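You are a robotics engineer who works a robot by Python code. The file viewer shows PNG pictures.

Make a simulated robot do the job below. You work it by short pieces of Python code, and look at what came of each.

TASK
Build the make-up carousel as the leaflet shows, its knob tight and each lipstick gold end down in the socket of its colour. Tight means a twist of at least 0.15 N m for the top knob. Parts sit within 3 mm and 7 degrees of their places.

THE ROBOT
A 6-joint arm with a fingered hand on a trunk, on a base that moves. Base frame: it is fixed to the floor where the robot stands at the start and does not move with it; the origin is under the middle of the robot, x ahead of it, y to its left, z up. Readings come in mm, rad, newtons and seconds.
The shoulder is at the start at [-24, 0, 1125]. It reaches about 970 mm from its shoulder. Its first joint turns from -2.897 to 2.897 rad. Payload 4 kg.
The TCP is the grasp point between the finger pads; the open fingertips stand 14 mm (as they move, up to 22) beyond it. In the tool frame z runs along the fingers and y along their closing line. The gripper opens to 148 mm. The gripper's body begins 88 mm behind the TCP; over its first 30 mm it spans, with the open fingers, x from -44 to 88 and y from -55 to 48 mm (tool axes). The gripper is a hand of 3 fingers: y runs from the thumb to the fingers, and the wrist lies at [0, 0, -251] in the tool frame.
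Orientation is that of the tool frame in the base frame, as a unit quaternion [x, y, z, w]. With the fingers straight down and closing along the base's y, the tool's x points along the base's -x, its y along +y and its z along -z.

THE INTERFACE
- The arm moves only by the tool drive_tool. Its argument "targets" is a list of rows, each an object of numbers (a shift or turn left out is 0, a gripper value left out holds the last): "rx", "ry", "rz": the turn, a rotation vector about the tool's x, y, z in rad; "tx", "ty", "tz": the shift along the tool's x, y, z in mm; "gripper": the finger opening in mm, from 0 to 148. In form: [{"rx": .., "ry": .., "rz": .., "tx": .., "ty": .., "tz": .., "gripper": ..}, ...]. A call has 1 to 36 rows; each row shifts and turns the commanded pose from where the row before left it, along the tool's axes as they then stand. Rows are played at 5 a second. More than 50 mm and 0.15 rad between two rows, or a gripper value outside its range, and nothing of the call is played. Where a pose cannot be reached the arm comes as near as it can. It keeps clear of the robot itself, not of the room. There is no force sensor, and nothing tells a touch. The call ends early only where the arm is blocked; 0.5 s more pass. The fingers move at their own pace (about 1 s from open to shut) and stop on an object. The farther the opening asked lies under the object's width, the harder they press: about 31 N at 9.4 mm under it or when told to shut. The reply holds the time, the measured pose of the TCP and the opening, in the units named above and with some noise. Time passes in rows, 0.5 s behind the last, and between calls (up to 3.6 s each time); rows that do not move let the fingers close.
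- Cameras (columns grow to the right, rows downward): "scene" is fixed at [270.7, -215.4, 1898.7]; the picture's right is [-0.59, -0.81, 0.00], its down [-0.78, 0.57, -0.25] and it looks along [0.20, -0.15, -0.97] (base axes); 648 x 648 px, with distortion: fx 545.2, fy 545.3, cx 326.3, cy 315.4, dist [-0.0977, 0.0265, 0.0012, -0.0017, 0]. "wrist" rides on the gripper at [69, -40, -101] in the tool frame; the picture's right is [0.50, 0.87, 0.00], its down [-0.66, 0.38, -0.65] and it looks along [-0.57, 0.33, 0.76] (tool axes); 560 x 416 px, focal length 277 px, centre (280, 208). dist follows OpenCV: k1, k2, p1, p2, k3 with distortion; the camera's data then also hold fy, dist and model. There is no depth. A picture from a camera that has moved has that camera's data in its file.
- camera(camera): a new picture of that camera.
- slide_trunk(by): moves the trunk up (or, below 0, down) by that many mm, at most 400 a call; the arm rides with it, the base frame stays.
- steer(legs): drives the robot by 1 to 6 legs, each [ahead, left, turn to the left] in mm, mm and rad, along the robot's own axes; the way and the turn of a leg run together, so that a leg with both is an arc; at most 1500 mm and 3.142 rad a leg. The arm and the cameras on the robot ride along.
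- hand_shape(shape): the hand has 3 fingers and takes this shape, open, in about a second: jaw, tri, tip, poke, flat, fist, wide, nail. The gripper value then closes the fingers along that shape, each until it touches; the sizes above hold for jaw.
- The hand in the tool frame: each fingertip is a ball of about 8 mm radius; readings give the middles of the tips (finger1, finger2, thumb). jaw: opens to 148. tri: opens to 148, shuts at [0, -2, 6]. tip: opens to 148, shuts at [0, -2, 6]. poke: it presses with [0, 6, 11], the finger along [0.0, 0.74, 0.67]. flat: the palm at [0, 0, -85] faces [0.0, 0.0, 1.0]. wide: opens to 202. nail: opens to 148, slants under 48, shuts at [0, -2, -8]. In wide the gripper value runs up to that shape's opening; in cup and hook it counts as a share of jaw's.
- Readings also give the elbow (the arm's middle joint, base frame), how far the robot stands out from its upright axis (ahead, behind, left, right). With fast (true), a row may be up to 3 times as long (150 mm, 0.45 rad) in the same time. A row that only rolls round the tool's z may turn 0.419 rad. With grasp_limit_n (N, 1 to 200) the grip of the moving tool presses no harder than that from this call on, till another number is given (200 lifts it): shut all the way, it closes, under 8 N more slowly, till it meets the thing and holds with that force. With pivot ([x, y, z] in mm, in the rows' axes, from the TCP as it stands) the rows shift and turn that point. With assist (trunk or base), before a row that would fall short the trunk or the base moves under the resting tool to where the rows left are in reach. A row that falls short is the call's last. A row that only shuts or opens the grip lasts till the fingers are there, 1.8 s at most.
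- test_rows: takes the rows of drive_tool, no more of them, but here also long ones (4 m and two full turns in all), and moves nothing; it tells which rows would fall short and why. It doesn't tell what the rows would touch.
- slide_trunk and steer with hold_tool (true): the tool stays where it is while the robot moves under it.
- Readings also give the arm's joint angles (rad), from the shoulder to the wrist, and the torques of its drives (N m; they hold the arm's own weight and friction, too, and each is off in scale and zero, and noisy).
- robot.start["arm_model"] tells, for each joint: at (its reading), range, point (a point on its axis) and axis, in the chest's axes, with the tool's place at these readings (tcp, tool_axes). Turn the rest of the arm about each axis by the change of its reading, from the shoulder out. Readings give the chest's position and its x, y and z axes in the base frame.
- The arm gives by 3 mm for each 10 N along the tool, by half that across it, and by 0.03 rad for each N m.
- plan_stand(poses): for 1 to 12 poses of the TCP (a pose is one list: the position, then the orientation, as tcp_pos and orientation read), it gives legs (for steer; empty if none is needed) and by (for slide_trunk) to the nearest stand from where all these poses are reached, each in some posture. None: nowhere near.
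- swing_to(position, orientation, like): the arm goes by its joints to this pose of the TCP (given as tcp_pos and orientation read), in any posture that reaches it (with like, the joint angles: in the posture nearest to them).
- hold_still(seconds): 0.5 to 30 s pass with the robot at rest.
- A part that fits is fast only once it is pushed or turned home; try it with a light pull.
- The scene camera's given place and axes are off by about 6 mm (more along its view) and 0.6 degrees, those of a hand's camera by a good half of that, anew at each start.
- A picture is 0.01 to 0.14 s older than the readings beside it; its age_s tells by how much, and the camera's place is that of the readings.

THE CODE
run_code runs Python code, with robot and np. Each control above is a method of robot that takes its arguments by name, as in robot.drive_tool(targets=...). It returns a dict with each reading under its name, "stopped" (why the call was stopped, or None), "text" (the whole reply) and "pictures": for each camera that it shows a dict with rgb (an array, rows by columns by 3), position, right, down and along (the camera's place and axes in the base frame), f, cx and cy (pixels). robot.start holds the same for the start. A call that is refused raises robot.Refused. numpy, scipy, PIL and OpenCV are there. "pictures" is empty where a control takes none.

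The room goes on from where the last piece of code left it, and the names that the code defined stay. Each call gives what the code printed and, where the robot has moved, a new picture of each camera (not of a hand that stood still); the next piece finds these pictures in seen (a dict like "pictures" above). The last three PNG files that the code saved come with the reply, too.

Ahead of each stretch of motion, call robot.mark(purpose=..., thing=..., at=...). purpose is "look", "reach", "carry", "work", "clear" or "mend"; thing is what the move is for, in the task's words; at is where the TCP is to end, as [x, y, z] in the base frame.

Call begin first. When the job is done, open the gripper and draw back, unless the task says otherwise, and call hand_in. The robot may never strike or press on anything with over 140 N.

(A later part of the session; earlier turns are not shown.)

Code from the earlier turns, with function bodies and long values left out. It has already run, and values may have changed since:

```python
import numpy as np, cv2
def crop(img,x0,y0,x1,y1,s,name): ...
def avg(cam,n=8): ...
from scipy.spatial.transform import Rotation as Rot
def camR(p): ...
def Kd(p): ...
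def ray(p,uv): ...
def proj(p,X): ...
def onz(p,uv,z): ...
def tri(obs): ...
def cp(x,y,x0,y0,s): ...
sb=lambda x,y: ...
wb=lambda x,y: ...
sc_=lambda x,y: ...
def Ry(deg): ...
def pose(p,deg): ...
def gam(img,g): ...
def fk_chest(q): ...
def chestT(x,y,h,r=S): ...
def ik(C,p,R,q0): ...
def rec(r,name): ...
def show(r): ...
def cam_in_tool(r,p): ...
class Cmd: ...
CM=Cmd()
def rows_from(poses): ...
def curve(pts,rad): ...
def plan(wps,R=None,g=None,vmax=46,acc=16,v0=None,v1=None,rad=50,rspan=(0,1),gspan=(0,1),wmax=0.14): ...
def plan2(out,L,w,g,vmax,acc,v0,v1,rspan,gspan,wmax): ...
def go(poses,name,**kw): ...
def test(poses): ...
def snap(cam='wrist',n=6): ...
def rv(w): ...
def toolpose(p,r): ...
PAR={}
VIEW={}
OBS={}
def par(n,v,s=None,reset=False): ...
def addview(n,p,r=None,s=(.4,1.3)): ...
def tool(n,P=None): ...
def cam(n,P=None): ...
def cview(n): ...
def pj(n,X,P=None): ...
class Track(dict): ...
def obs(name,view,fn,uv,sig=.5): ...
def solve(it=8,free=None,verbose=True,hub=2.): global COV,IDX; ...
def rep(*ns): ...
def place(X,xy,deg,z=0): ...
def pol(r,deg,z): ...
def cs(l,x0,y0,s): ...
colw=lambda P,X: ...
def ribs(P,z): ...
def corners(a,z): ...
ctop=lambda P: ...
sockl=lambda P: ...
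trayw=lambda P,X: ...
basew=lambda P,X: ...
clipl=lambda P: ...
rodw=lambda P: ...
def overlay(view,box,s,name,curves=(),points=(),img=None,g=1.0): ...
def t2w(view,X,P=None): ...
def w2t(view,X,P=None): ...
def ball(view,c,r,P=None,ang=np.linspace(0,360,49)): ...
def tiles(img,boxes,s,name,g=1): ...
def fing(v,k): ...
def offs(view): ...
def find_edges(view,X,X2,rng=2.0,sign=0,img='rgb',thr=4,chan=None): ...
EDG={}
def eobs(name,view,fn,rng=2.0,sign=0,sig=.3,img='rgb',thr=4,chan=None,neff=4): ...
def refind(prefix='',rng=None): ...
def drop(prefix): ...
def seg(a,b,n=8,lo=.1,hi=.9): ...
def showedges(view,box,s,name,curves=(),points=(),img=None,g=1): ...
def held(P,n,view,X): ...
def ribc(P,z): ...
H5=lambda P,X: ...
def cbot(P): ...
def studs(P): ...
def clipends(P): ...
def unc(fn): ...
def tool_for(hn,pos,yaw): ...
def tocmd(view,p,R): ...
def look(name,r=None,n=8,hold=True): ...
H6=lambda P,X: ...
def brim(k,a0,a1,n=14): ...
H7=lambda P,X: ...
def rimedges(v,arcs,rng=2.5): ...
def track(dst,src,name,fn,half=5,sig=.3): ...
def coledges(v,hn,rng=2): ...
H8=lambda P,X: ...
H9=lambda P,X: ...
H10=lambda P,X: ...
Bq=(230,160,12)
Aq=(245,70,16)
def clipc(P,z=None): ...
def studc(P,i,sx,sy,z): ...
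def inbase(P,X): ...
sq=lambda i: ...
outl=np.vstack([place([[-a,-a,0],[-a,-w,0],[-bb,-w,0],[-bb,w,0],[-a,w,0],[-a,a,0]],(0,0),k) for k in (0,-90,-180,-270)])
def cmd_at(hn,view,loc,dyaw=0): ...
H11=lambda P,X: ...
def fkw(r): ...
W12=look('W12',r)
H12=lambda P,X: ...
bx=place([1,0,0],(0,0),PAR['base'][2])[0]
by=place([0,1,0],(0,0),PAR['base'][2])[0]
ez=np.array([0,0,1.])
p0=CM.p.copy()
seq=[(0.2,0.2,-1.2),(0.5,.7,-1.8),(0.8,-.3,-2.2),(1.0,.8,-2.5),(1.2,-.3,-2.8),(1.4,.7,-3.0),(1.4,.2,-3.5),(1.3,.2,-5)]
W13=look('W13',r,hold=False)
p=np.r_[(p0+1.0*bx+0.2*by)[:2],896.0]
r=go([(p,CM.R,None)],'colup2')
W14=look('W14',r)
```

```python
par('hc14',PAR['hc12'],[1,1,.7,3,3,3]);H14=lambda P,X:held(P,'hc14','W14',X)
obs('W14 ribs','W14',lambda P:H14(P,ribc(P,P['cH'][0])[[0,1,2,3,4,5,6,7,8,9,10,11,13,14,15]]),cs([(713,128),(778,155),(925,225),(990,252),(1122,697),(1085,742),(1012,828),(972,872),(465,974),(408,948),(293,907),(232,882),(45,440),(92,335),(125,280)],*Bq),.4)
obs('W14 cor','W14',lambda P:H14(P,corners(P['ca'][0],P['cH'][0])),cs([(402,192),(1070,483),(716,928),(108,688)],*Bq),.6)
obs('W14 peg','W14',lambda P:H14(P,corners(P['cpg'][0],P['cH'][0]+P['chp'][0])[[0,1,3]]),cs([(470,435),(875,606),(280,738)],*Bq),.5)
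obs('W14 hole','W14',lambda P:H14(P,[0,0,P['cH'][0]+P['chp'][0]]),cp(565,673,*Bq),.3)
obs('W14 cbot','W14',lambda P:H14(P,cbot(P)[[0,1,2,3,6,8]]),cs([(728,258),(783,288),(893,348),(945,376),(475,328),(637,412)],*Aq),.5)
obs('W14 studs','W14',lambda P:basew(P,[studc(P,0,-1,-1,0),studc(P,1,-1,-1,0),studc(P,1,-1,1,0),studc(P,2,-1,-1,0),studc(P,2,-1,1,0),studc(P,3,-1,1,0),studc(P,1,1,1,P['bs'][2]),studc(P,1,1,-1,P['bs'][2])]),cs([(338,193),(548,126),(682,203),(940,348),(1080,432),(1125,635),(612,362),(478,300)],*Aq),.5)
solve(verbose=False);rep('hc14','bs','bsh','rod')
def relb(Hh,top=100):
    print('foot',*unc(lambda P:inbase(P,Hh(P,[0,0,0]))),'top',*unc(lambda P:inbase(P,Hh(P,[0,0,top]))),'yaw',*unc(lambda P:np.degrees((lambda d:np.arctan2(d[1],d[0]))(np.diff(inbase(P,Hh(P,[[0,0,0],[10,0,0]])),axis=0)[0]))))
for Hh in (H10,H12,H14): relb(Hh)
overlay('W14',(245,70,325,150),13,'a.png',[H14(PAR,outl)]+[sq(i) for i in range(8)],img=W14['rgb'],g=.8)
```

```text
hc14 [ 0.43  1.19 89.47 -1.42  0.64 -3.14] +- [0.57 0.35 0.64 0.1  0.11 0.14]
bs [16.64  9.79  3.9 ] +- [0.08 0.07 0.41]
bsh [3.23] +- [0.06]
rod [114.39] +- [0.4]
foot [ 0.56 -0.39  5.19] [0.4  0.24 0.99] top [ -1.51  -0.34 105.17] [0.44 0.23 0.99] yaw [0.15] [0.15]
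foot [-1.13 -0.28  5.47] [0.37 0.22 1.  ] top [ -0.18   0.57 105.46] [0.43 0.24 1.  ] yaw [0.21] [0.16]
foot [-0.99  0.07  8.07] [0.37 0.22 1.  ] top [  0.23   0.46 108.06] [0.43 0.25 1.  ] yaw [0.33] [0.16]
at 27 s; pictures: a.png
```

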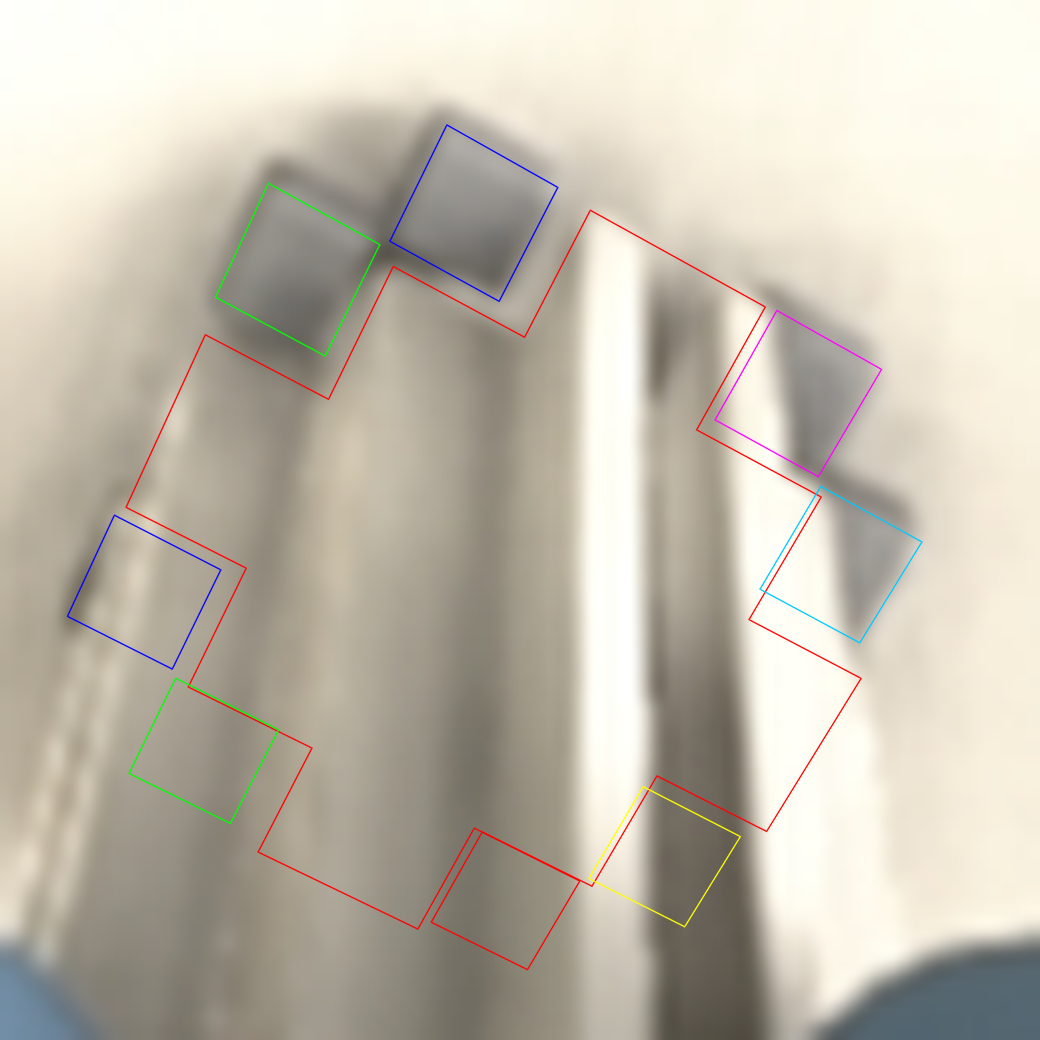

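```python
dR=Rot.from_rotvec(-0.0145*by+0.0025*bx-0.004*ez)
p=CM.p-0.6*bx-0.3*by-1.0*ez
r=go([(p,dR*CM.R,None)],'coltilt')
W15=look('W15',r)
print(track('W15','W14','W15 trk',lambda P:basew(P,np.r_[studs(P)[[0,1]]+[-2,-2,0],clipl(P)[[3]],clipends(P)[[8,10]]]),half=5,sig=.2))
rimedges('W15',[(85,160,1),(265,335,0)]);solve(verbose=False)
H15=lambda P,X:held(P,'hc14','W15',X);relb(H15)
overlay('W15',(245,70,325,130),16,'a.png',points=[H15(PAR,cbot(PAR))],img=W15['rgb'],g=.8)
overlay('W15',(230,160,330,250),12,'b.png',points=[H15(PAR,ribc(PAR,PAR['cH'][0]))],img=W15['dark'])
```

```text
coltilt rows 1 stopped None t 27.1 cmd [ 467.26 -754.15  895.  ] err [-0.26 -0.15  1.3 ] rot err mrad [ 1.66 -1.11 -4.04] gap 34.8
   tips [[17.2, 8.8, 2.9], [-19.6, 11.9, 4.7], [0.3, -22.5, 5.0]] j [0.398, 0.785, 0.0, 1.316, 0.031, 0.906, -1.559] tq [1.7, -24.62, -0.79, -8.02, 0.14, 0.04, 0.13]
W15 offs [ 0.64 -0.16  0.87] [ 1.01  1.   -2.88] tips [[17.2, 8.8, 2.9], [-19.6, 11.9, 4.7], [0.3, -22.5, 5.0]] gap 34.8 tq [1.68, -24.34, -0.95, -8.26, 0.1, 0.11, 0.08]
[[ 0.2   0.65]
 [ 0.15  0.35]
 [-0.65  0.15]
 [ 0.15  0.3 ]
 [ 0.35  0.4 ]]
foot [-0.47  0.19  7.21] [0.38 0.22 0.99] top [ -0.55   0.42 107.21] [0.43 0.25 0.99] yaw [-0.13] [0.16]
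at 28 s; pictures: scene, wrist, a.png, b.png
```

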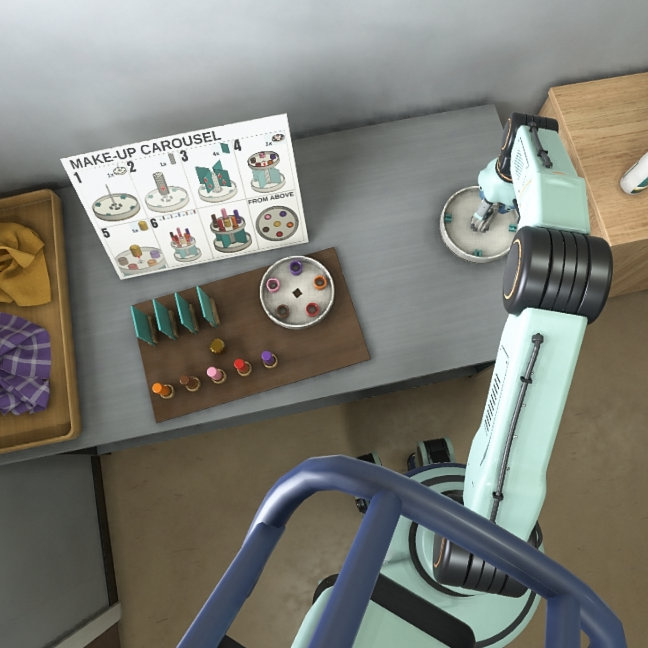

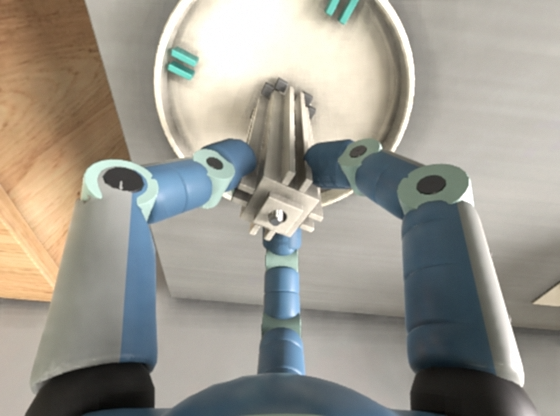

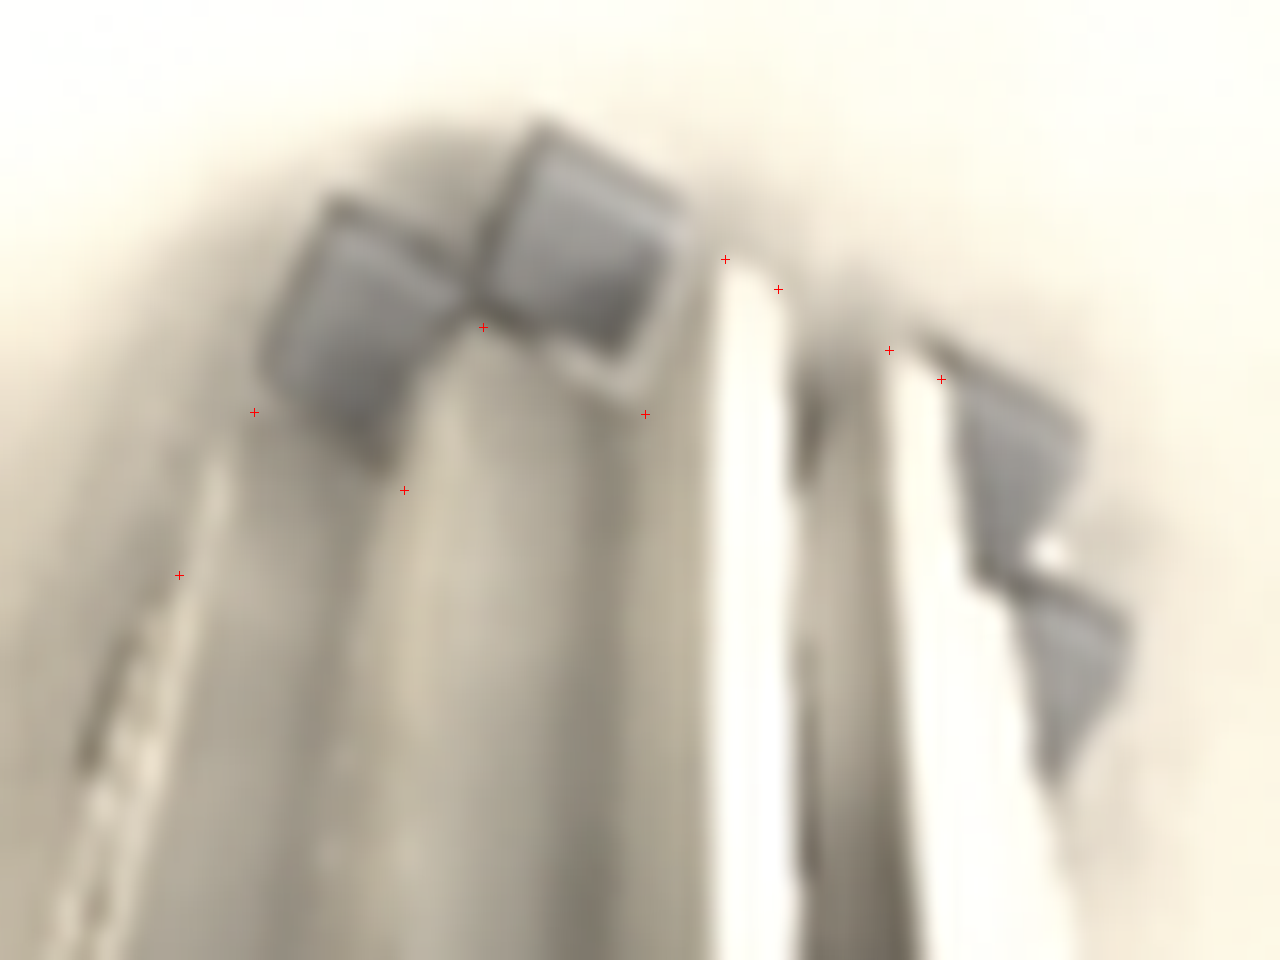

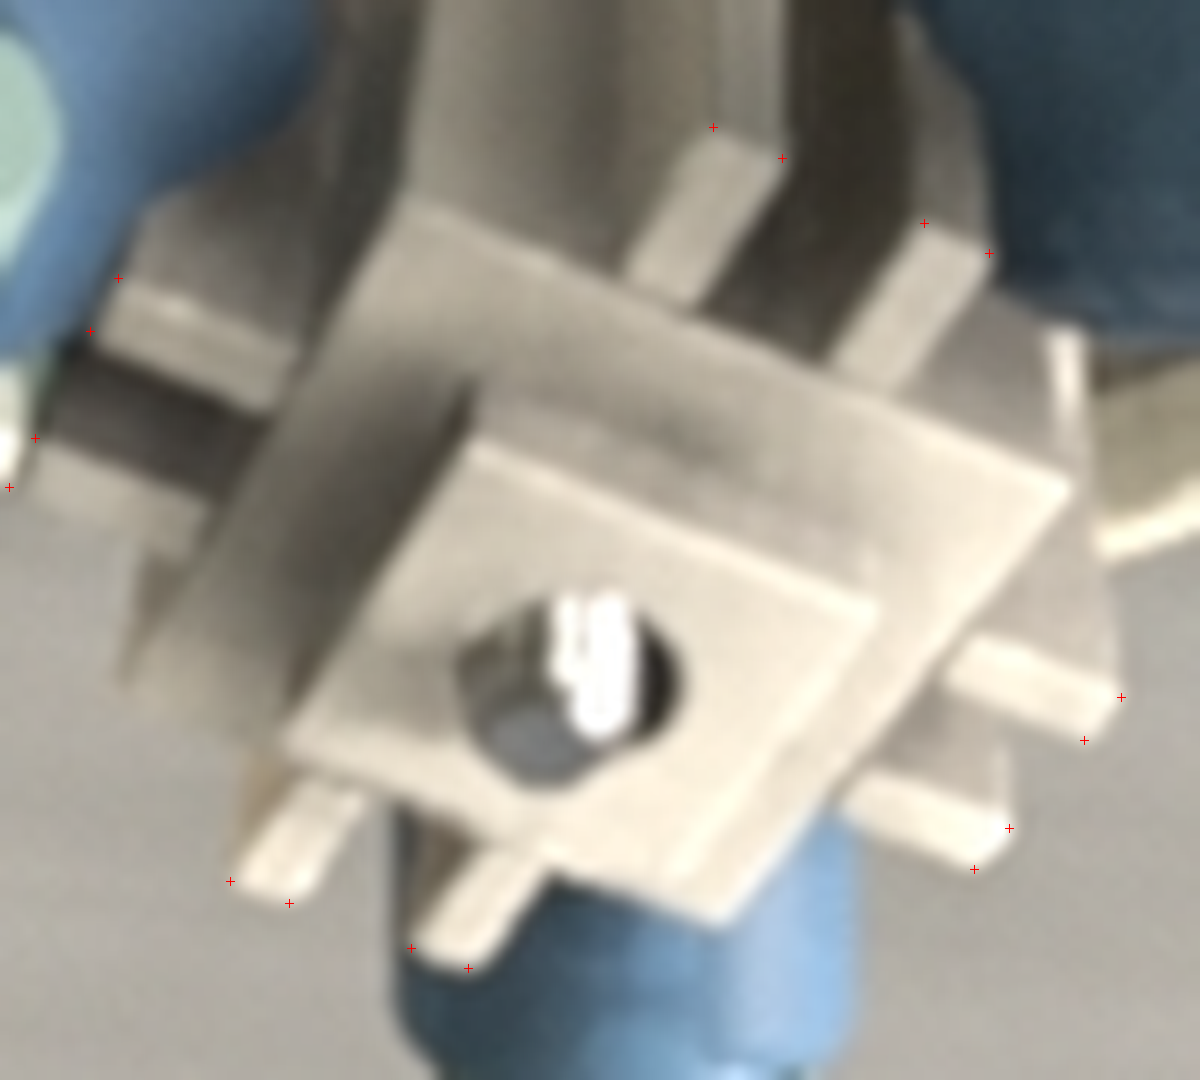

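```python
robot.mark(purpose='work',thing='column',at=[float(x) for x in CM.p+[0,0,-8]])
p0=CM.p+0.3*bx-0.15*by
r=go([(p0-z*ez,CM.R,None) for z in (1.5,3.5,5.5,7.5)],'colseat4')
W16=look('W16',r,hold=False)
overlay('W16',(245,70,325,130),16,'a.png',img=W16['rgb'],g=.8)
overlay('W16',(230,160,330,250),12,'b.png',img=W16['dark'])
```

```text
colseat4 rows 4 stopped None t 28.7 cmd [ 467.37 -754.47  887.5 ] err [ 1.53 -1.23  0.9 ] rot err mrad [ 0.65  1.57 -2.24] gap 34.8
   tips [[17.2, 8.8, 2.9], [-19.6, 11.9, 4.7], [0.3, -22.5, 5.0]] j [0.398, 0.799, 0.0, 1.312, 0.031, 0.897, -1.559] tq [2.01, -24.11, -0.7, -8.24, 0.07, -0.05, 0.05]
W16 offs [ 1.52 -0.48  0.92] [ 0.05  1.35 -2.65] tips [[17.2, 8.8, 2.9], [-19.6, 11.9, 4.7], [0.3, -22.5, 5.0]] gap 34.8 tq [2.01, -24.11, -0.7, -8.24, 0.07, -0.05, 0.05]
at 29 s; pictures: scene, wrist, a.png, b.png
```

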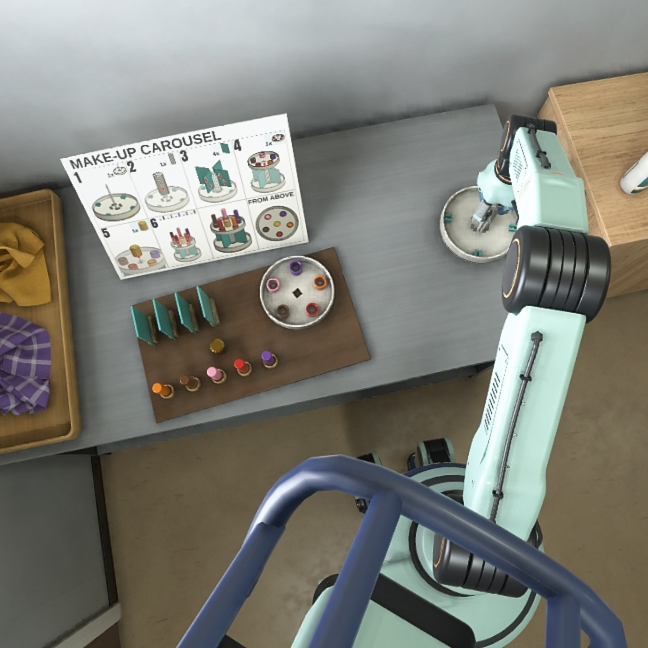

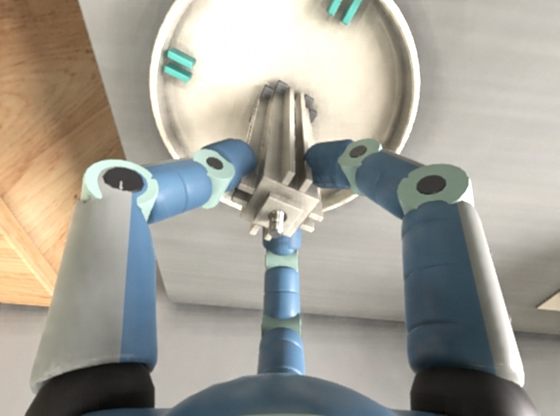

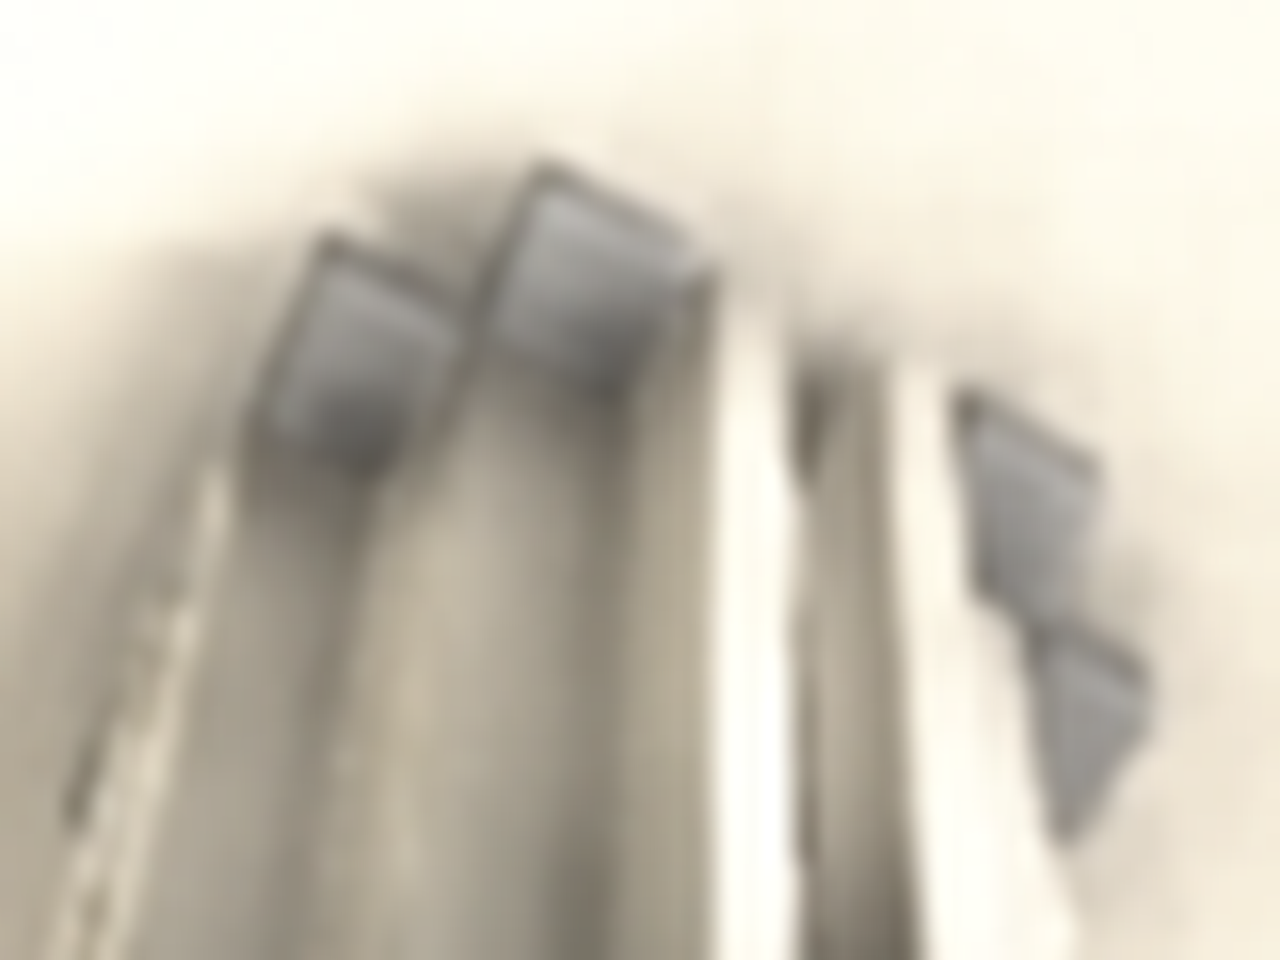

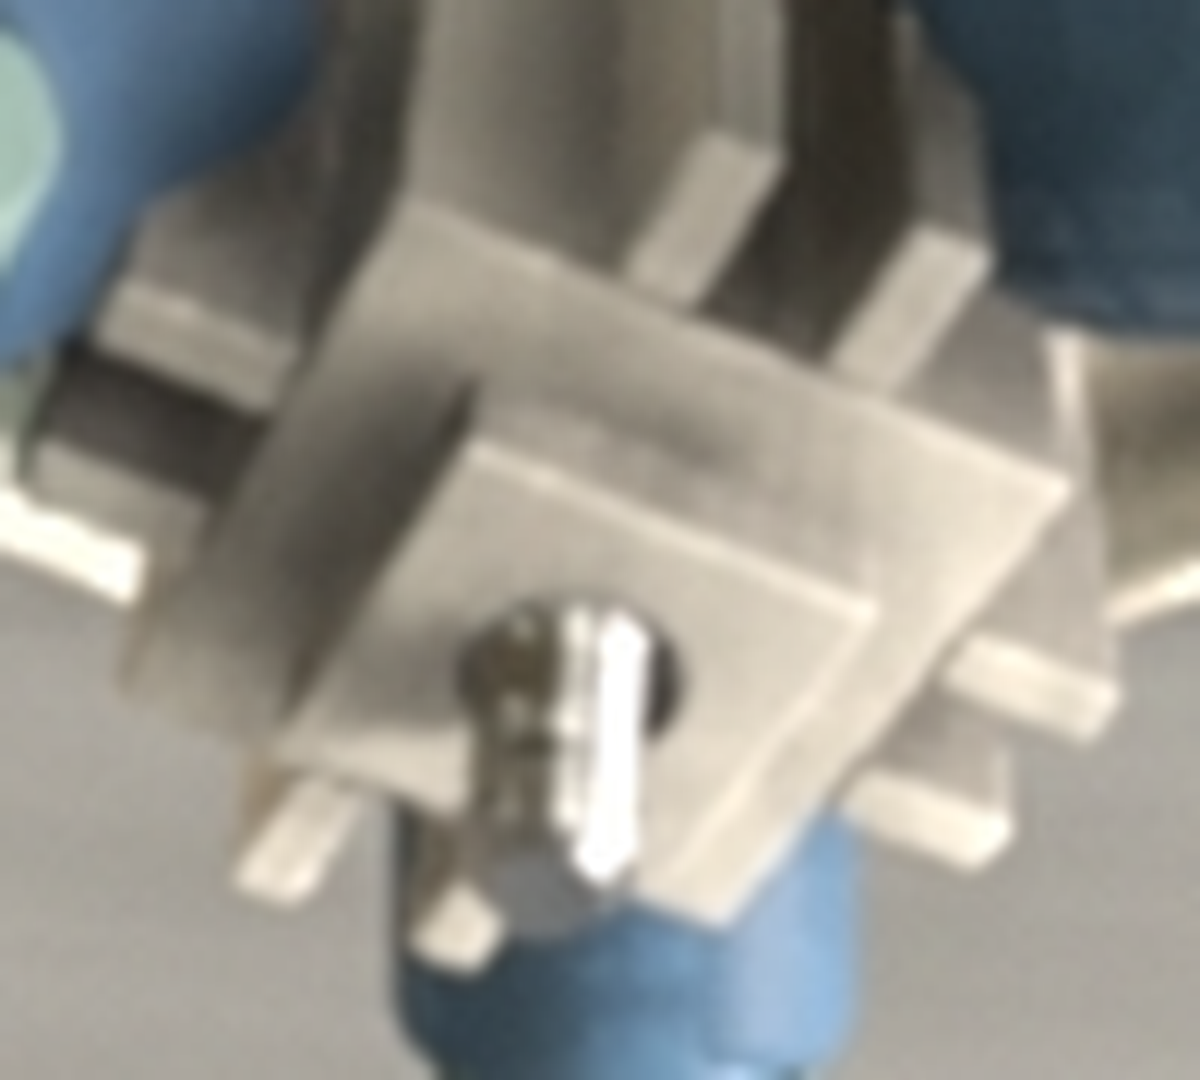

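```python
print(track('W16','W15','W16 trk',lambda P:basew(P,np.r_[studs(P)[[0,1]]+[-2,-2,0],clipl(P)[[3]],clipends(P)[[8,10]]]),half=5,sig=.3))
rimedges('W16',[(85,160,1),(265,335,0)]);solve(verbose=False)
H16=lambda P,X:held(P,'hc14','W16',X);relb(H16)
overlay('S',(122,278,232,352),12,'a.png')
overlay('W3',(345,250,430,385),8,'b.png')
overlay('W0',(225,260,315,350),11,'c.png')
```

```text
[[-0.15  0.8 ]
 [ 0.05  0.7 ]
 [ 1.9   2.1 ]
 [ 0.25  0.9 ]
 [ 0.3   1.1 ]]
foot [ 0.41  0.11 -0.06] [0.38 0.22 0.99] top [ 0.34  0.37 99.94] [0.43 0.25 0.99] yaw [-0.17] [0.16]
at 29 s; pictures: a.png, b.png, c.png
```

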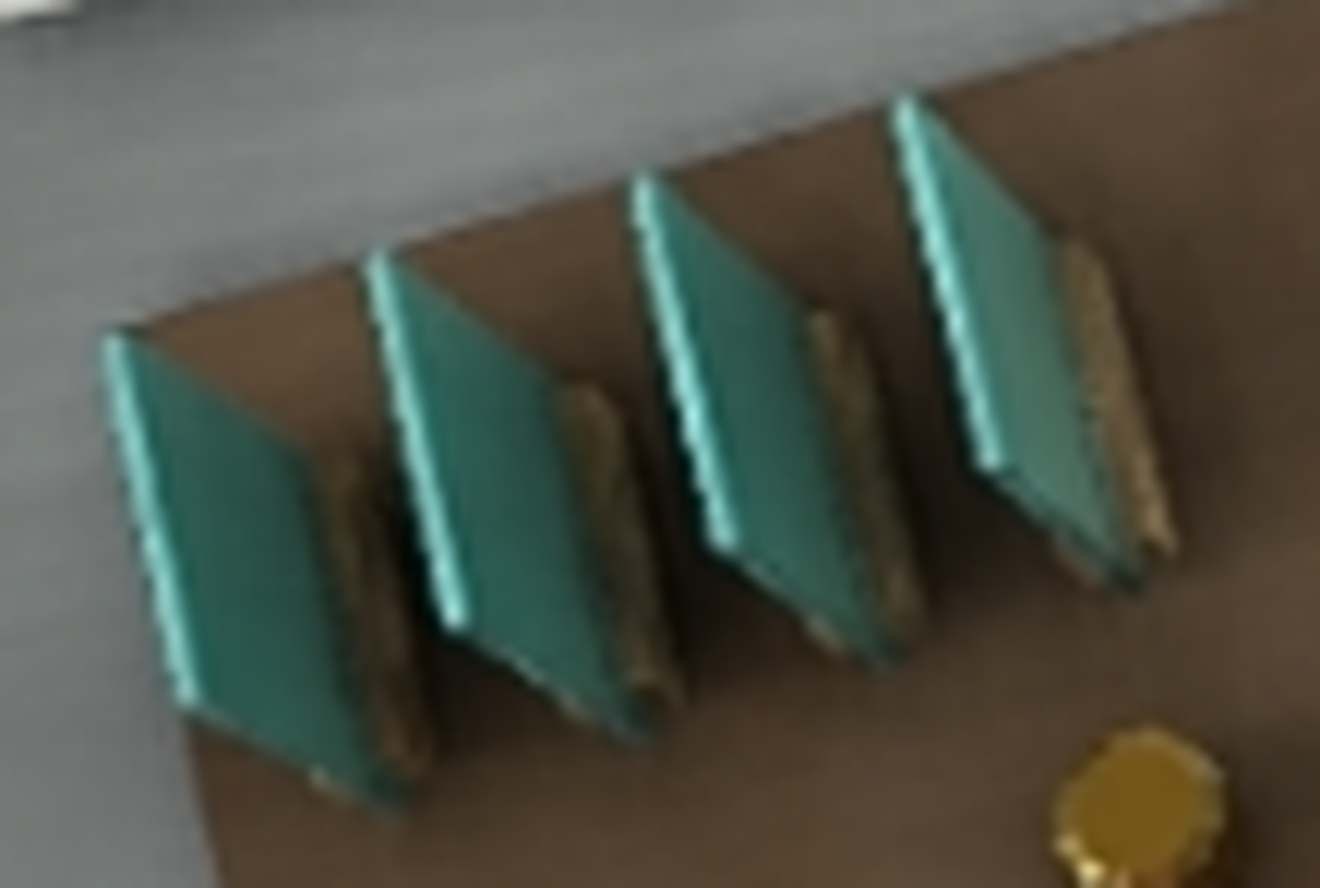

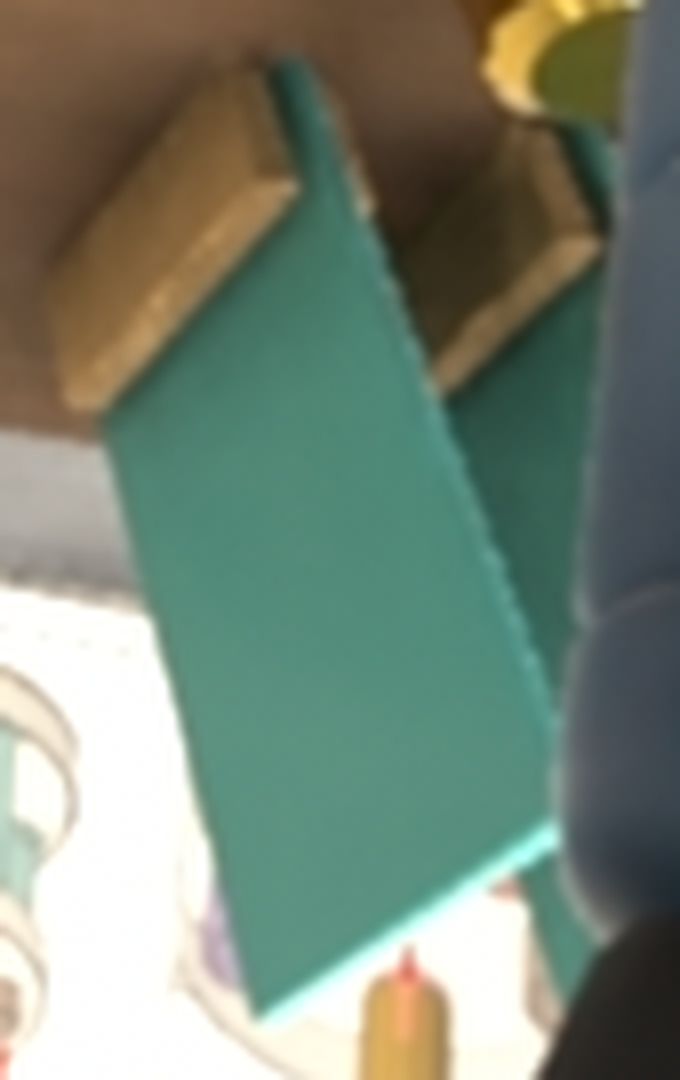

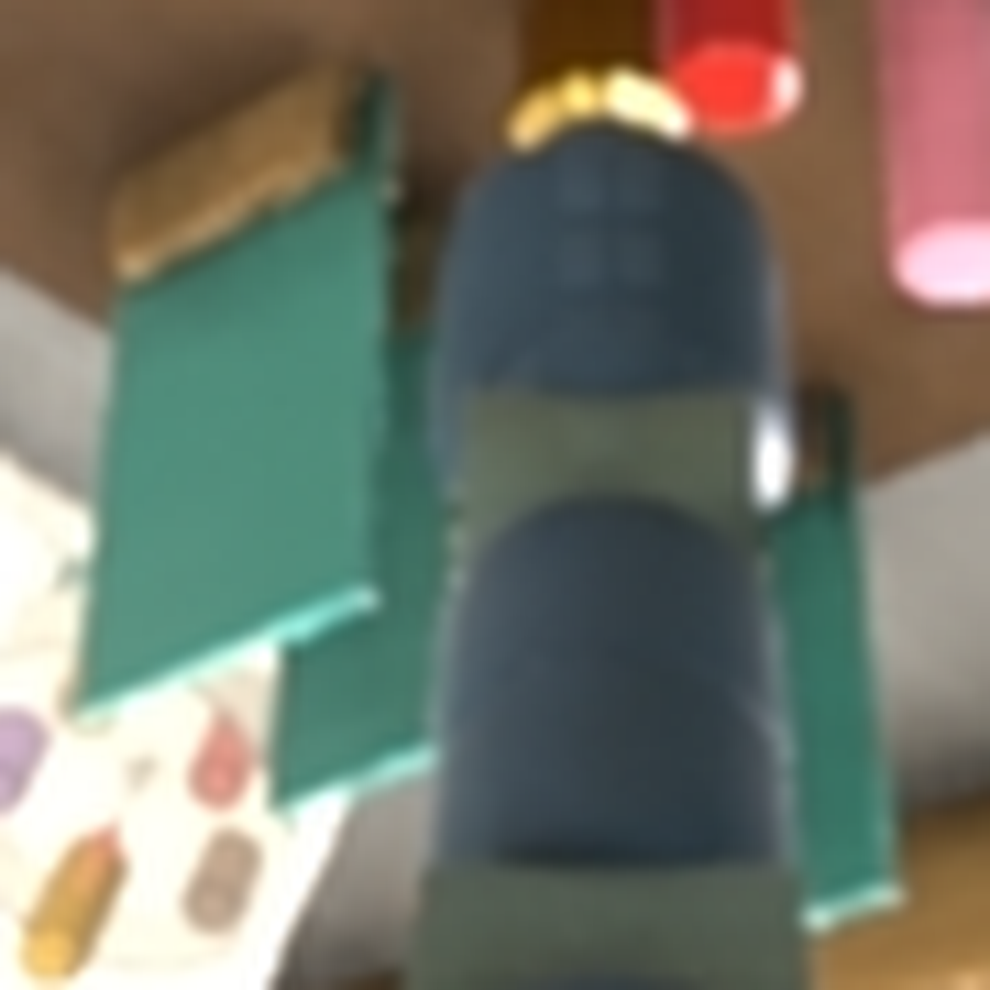

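```python
par('dL',32);par('dH',99);par('dT',2,.3)
As=(122,278,12)
dS={1:[(112,332),(192,708),(395,808)],2:[(373,252),(458,630),(638,742)],3:[(640,175),(725,550),(885,667)],4:[(902,97),(992,470),(1132,592)]}
def dpts(P): L,H=P['dL'][0],P['dH'][0]; return np.array([[L,0,H],[-L,0,H],[-L,0,0],[L,0,0]])
divw=lambda P,i,X:place(X,P[f'd{i}'],P[f'd{i}'][2],P['zm'][0])
for i,c in dS.items():
    m=.5*(onz(cview('S'),cp(*c[0],*As),886)+onz(cview('S'),cp(*c[1],*As),886));par(f'd{i}',[m[0],m[1],-19.5])
    obs(f'S d{i}','S',lambda P,i=i:divw(P,i,dpts(P)[:3]),cs(c,*As),.5)
obs('W2 d4','W2',lambda P:divw(P,4,dpts(P)[:3]),cs([(237,1024),(460,812),(260,355)],335,165,7),.6)
obs('W2 d3','W2',lambda P:divw(P,3,dpts(P)[[0,2]]),cs([(480,1066),(481,402)],335,165,7),.6)
obs('W2 d2','W2',lambda P:divw(P,2,dpts(P)[[2]]),cs([(692,450)],335,165,7),.6)
obs('W3 d4','W3',lambda P:divw(P,4,dpts(P)[[0,2]]),cs([(260,1022),(287,58)],345,250,8),.6)
obs('W0 d4','W0',lambda P:divw(P,4,dpts(P)[:3]),cs([(75,716),(372,595),(378,72)],225,260,11),.6)
obs('W0 d3','W0',lambda P:divw(P,3,dpts(P)[0]),cs([(276,810)],225,260,11),.6)
solve(verbose=False);rep('dL','dH','d1','d2','d3','d4','zm','mt')
print({k:round(float(np.sqrt(np.mean(f(PAR)**2))),1) for k,f in OBS.items() if ' d' in k})
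```

```text
dL [32.11] +- [0.29]
dH [98.15] +- [0.56]
d1 [695.93 -43.79 -18.73] +- [1.36 0.93 1.09]
d2 [681.21 -86.27 -18.51] +- [1.23 0.82 1.04]
d3 [ 665.94 -128.82  -18.21] +- [1.16 0.66 0.76]
d4 [ 651.14 -171.39  -18.42] +- [1.11 0.54 0.56]
zm [786.47] +- [0.76]
mt [-0.95 -0.26 -0.34] +- [0.55 0.36 0.93]
{'S d1': 0.9, 'S d2': 0.9, 'S d3': 0.9, 'S d4': 0.9, 'W2 d4': 2.5, 'W2 d3': 0.7, 'W2 d2': 0.9, 'W3 d4': 1.0, 'W0 d4': 1.4, 'W0 d3': 0.6}
at 29 s; pictures: none, as the robot has not moved
```

```python
robot.mark(purpose='work',thing='column',at=[float(x) for x in CM.p+[0,0,-1]])
p0=CM.p-0.5*bx
r=go([(p0-2.5*ez,CM.R,None),(p0-5*ez,CM.R,None)],'colpress')
def hv(deg): return np.array([np.cos(np.radians(deg)),np.sin(np.radians(deg)),0])
def divgrasp(i,psi,xoff=15,yoff=-3.0,depth=6):
    """TCP for divider i: its middle lies at tool x = xoff, y = yoff; its top edge is depth over the TCP"""
    d=PAR[f'd{i}'];R=Ry(psi);return np.array([d[0],d[1],PAR['zm'][0]+PAR['dH'][0]-depth])-R.apply([xoff,yoff,0]),R
g4,R4=divgrasp(4,-19.0);print(g4)
robot.mark(purpose='clear',thing='column',at=[float(p0[0]),float(p0[1]),940])
r=go([(p0,CM.R,None),(p0,CM.R,56.)],'colopen',grasp_limit_n=15)
robot.mark(purpose='reach',thing='divider',at=[float(x) for x in g4])
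OFF=np.array([1.0,-0.5,0.6])
ps=plan([p0+[0,0,75],[g4[0]-10,g4[1]-40,960],g4-OFF+[0,0,38]],R=R4,g=30,rad=[45,45],rspan=(.12,.9),gspan=(.15,.8))
r=go(ps,'pred4')
W17=look('W17',r,hold=False)
def dbox(P,view=None):
    L,H,T=P['dL'][0],P['dH'][0],P['dT'][0]
    return np.array([[-L,-T,H],[L,-T,H],[L,T,H],[-L,T,H],[-L,-T,H],[-L,-T,0],[L,-T,0],[L,-T,H],[-L,-T,H],[-L,-T,0],[-L,T,0],[-L,T,H]])
overlay('W17',(190,40,400,260),5,'a.png',[divw(PAR,i,dbox(PAR)) for i in (4,3)])
```

```text
colpress rows 2 stopped None t 29.3 cmd [ 467.01 -754.11  882.5 ] err [ 0.89 -0.49  5.  ] rot err mrad [-0.99 -2.11 -4.01] gap 35.5
   tips [[17.2, 8.8, 2.9], [-19.6, 11.9, 4.7], [0.3, -22.7, 4.7]] j [0.398, 0.801, 0.0, 1.312, 0.031, 0.89, -1.557] tq [0.1, -18.68, -0.78, -4.69, 0.39, 0.0, 0.08]
[ 666.3  -173.43  878.63]
colopen rows 2 stopped None t 30.6 cmd [ 467.01 -754.11  887.5 ] err [ 0.79 -0.59  0.5 ] rot err mrad [ 0.65  1.54 -4.07] gap 56.6
   tips [[31.3, 18.0, 5.6], [-32.1, 17.6, 6.0], [0.0, -35.7, 5.9]] j [0.398, 0.799, 0.0, 1.312, 0.031, 0.895, -1.559] tq [1.71, -23.8, -0.68, -7.88, 0.07, 0.07, 0.08]
pred4 rows 18 stopped None t 34.6 cmd [ 665.3  -172.93  916.03] err [-0.6  -1.57 -0.33] rot err mrad [-1.97  0.33 -1.97] gap 29.2
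   tips [[20.0, 11.6, 6.2], [-19.4, 11.0, 5.5], [0.7, -23.0, 5.8]] j [-0.63, 0.805, 0.0, 1.239, -0.094, 0.993, -0.981] tq [-0.41, -24.35, -1.04, -7.78, 0.19, -0.01, 0.04]
W17 offs [-0.16 -1.82 -1.14] [-0.89  0.1  -1.8 ] tips [[20.0, 11.6, 6.2], [-19.4, 11.0, 5.5], [0.7, -23.0, 5.8]] gap 29.2 tq [-0.41, -24.35, -1.04, -7.78, 0.19, -0.01, 0.04]
at 35 s; pictures: scene, wrist, a.png
```

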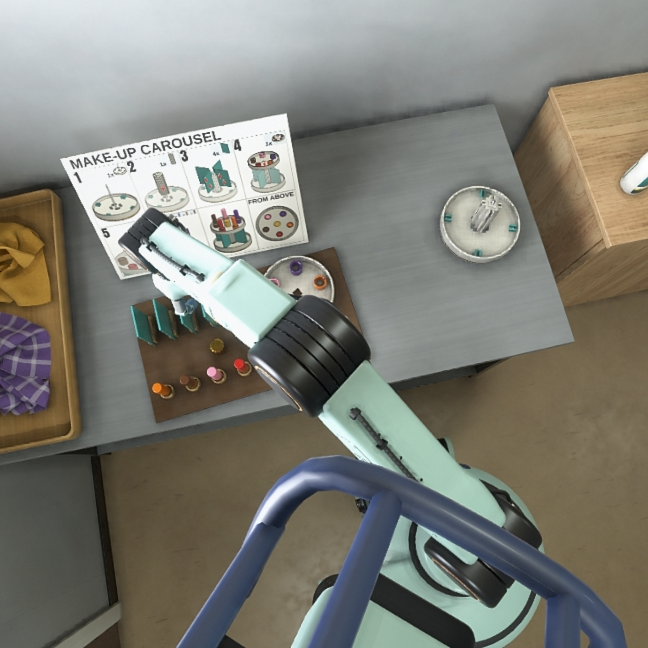

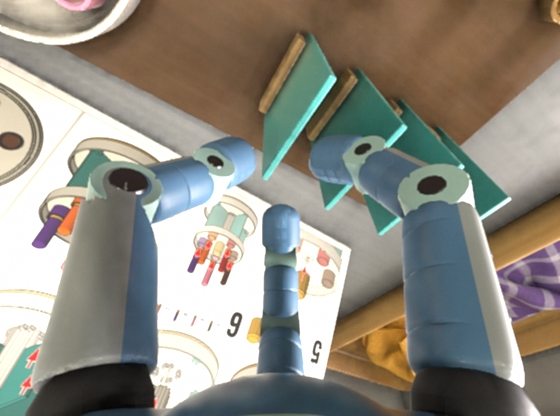

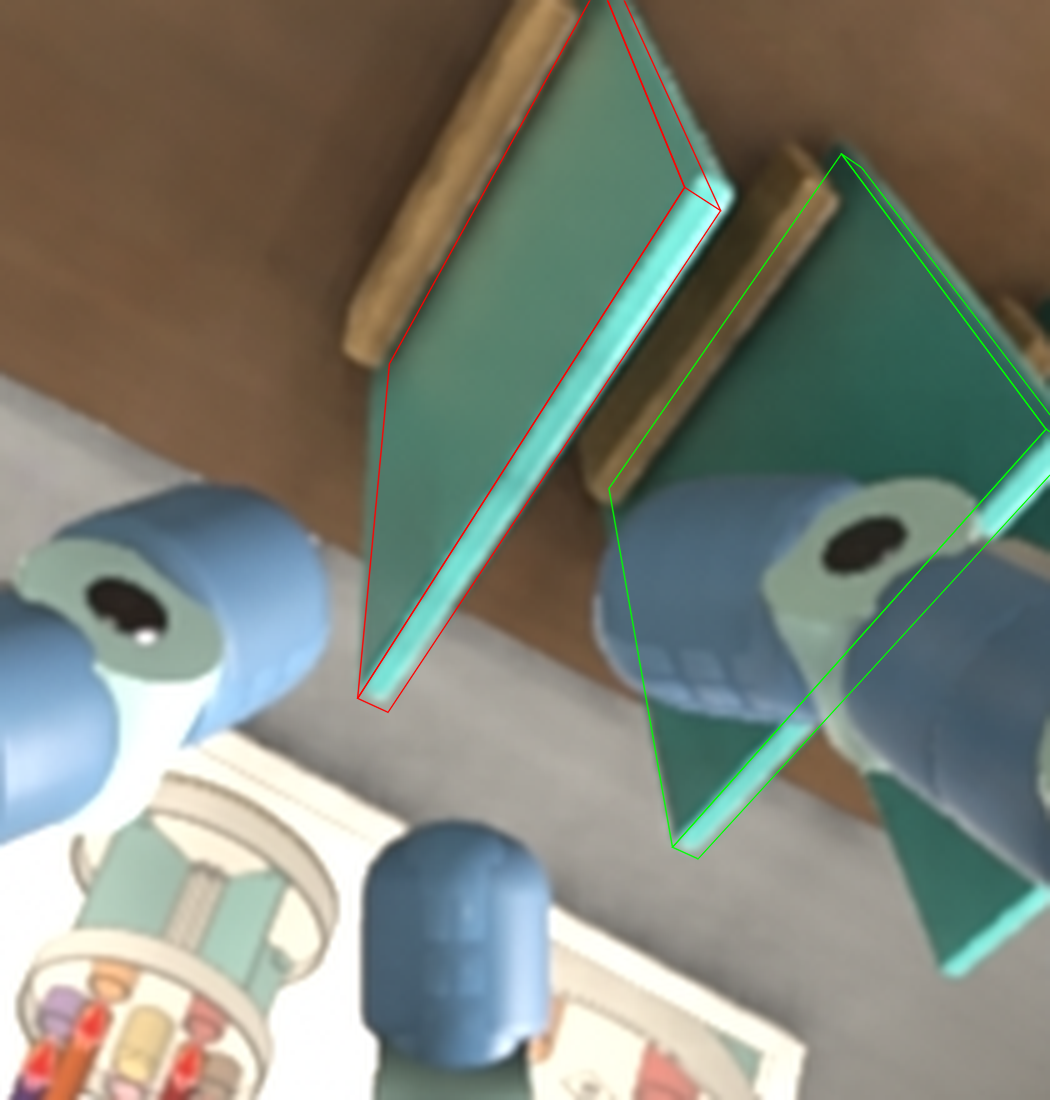

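```python
def fingermask(view):
    """rough mask of the fingers for narrow openings"""
    im=cv2.GaussianBlur(VIEW[view]['p']['rgb'],(0,0),.8).astype(float);R_,G_,B_=im[...,0],im[...,1],im[...,2]
    blue=(B_>R_+14)&(B_>G_+4); m=np.zeros(blue.shape,np.uint8); m[blue]=1
    m[:120]=0
    m=cv2.morphologyEx(m,cv2.MORPH_OPEN,np.ones((3,3),np.uint8))
    m=cv2.morphologyEx(m,cv2.MORPH_CLOSE,cv2.getStructuringElement(cv2.MORPH_ELLIPSE,(25,25)))
    pale=(G_>R_+8)&(G_<R_*1.33)&(G_>B_+5)&(G_>90); pale[:125]=0
    pale=cv2.morphologyEx(pale.astype(np.uint8),cv2.MORPH_OPEN,np.ones((5,5),np.uint8))&cv2.dilate(m,np.ones((25,25),np.uint8))
    return cv2.dilate(m|pale,np.ones((7,7),np.uint8))>0
def eobs(name,view,fn,rng=2.0,sign=0,sig=.3,img='rgb',thr=4,chan=None,neff=4,keep=None):
    X=fn(PAR);e,n,ok=find_edges(view,.5*(X[1:]+X[:-1]),X[1:],rng,sign,img,thr,chan)
    Hh,Ww=VIEW[view]['p']['rgb'].shape[:2]
    ok&=(e[:,0]>3)&(e[:,1]>3)&(e[:,0]<Ww-4)&(e[:,1]<Hh-4)
    if keep is not None: ok&=keep(e,n)
    if ok.sum()<2: OBS.pop(name,None);EDG.pop(name,None);return
    s=sig*np.sqrt(max(1,ok.sum()/neff))
    def f(P):
        X=fn(P);return ((pj(view,.5*(X[1:]+X[:-1]),P)-e)*n).sum(1)[ok]/s
    OBS[name]=f;EDG[name]=(view,fn,e[ok],(rng,sign,sig,img,thr,chan,neff,keep))
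def px(a,u):
    return a[np.clip(np.round(u[:,1]).astype(int),0,a.shape[0]-1),np.clip(np.round(u[:,0]).astype(int),0,a.shape[1]-1)]
def divedges(tag,view,Hh,rng=2.5,zmin=0,zmax=1,bottom=True,skip=()):
    drop(tag);C=cam(view)[0];M=fingermask(view);im=VIEW[view]['p']['rgb'].astype(float);teal=(im[...,1]-im[...,0])/(im[...,1]+20)
    def V(P,s): return np.array([s[0]*P['dL'][0],s[1]*P['dT'][0],(s[2]+1)/2*P['dH'][0]])
    def vis(ax,sg):
        s=np.zeros(3);s[ax]=sg;c=Hh(PAR,V(PAR,s))[0];nn=Hh(PAR,V(PAR,s)+s)[0]-c;return (C-c)@nn/np.linalg.norm(C-c)
    for ax in range(3):
        o=[k for k in range(3) if k!=ax]
        if ax==1: continue
        for s0 in (-1,1):
            for s1 in (-1,1):
                v0,v1=vis(o[0],s0),vis(o[1],s1)
                if v0<=0 and v1<=0: continue
                a=np.zeros(3);a[o[0]]=s0;a[o[1]]=s1;b=a.copy();a[ax]=-1;b[ax]=1
                if ax==0 and s1<0 and not bottom: continue
                nm=f'{tag} {ax}{"+" if s0>0 else "-"}{"+" if s1>0 else "-"}'
                if nm[-3:] in skip: continue
                lo,hi=(max(.03,zmin),min(.96,zmax)) if ax==2 else (.05,.95)
                fn=lambda P,a=a,b=b,lo=lo,hi=hi:Hh(P,seg(V(P,a),V(P,b),14,lo,hi))
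                if v0>0 and v1>0:
                    if ax==0: eobs(nm,view,fn,min(rng,2),0,.4,thr=6,keep=lambda e,n:~px(M,e))
                else:
                    u=pj(view,fn(PAR));t=u[-1]-u[0];n=np.array([-t[1],t[0]]);sg=np.sign(n@(pj(view,Hh(PAR,V(PAR,np.zeros(3))))[0]-u[0]))
                    eobs(nm,view,fn,rng,sg,.3,thr=4,chan=[-1,.7,.3],keep=lambda e,n,sg=sg:~px(M,e)&(px(teal,e-sg*3*n)<.12))
    for sx in (-1,1):
        a,b=np.array([sx,-1,1.]),np.array([sx,1,1.])
        if vis(0,sx)<0: eobs(f'{tag} end{sx}',view,lambda P,a=a,b=b:Hh(P,seg(V(P,a),V(P,b),2,.3,.7)),rng,0,.5,chan=[-1,.7,.3],keep=lambda e,n:~px(M,e))
def divw(P,i,X):
    X=np.atleast_2d(np.array(X,float));return place(X+np.outer(X[:,2],[0,np.radians(P[f'dl{i}'][0]),0]),P[f'd{i}'],P[f'd{i}'][2],P['zm'][0])
for i in range(1,5): par(f'dl{i}',0,1.0)
OBS.pop('W2 d4')
E=(190,40,5)
obs('W17 d4','W17',lambda P:divw(P,4,dpts(P)[:2]),cs([(374,703),(719,184)],*E),.6)
obs('W17 d3','W17',lambda P:divw(P,3,dpts(P)[[0,2]]),cs([(684,852),(848,150)],*E),.6)
obs('W17 d2','W17',lambda P:divw(P,2,dpts(P)[[0]]),cs([(950,975)],*E),.6)
solve(verbose=False)
for it in range(2):
    divedges('W17 e4','W17',lambda P,X:divw(P,4,X),bottom=False);solve(verbose=False)
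rep('dL','dH','dT','d4','dl4','d3','dl3','d2','dl2','zm','mt')
showedges('W17',(240,20,400,220),6,'a.png',[divw(PAR,3,dbox(PAR))])
print(w2t('W17',divw(PAR,4,dpts(PAR))))
```

```text
dL [32.38] +- [0.19]
dH [96.89] +- [0.58]
dT [1.8] +- [0.06]
d4 [ 649.26 -173.74  -19.64] +- [0.79 0.41 0.18]
dl4 [1.76] +- [0.18]
d3 [ 664.98 -130.65  -18.82] +- [0.85 0.67 0.84]
dl3 [1.26] +- [0.54]
d2 [679.8  -87.82 -18.7 ] +- [0.95 0.86 0.93]
dl2 [1.1] +- [0.59]
zm [786.77] +- [0.75]
mt [-1.22 -0.05  0.87] +- [0.54 0.35 0.87]
[[-16.88  -1.58  31.22]
 [ 47.87  -0.96  31.2 ]
 [ 47.94  -3.84 128.09]
 [-16.82  -4.46 128.12]]
at 35 s; pictures: a.png
```

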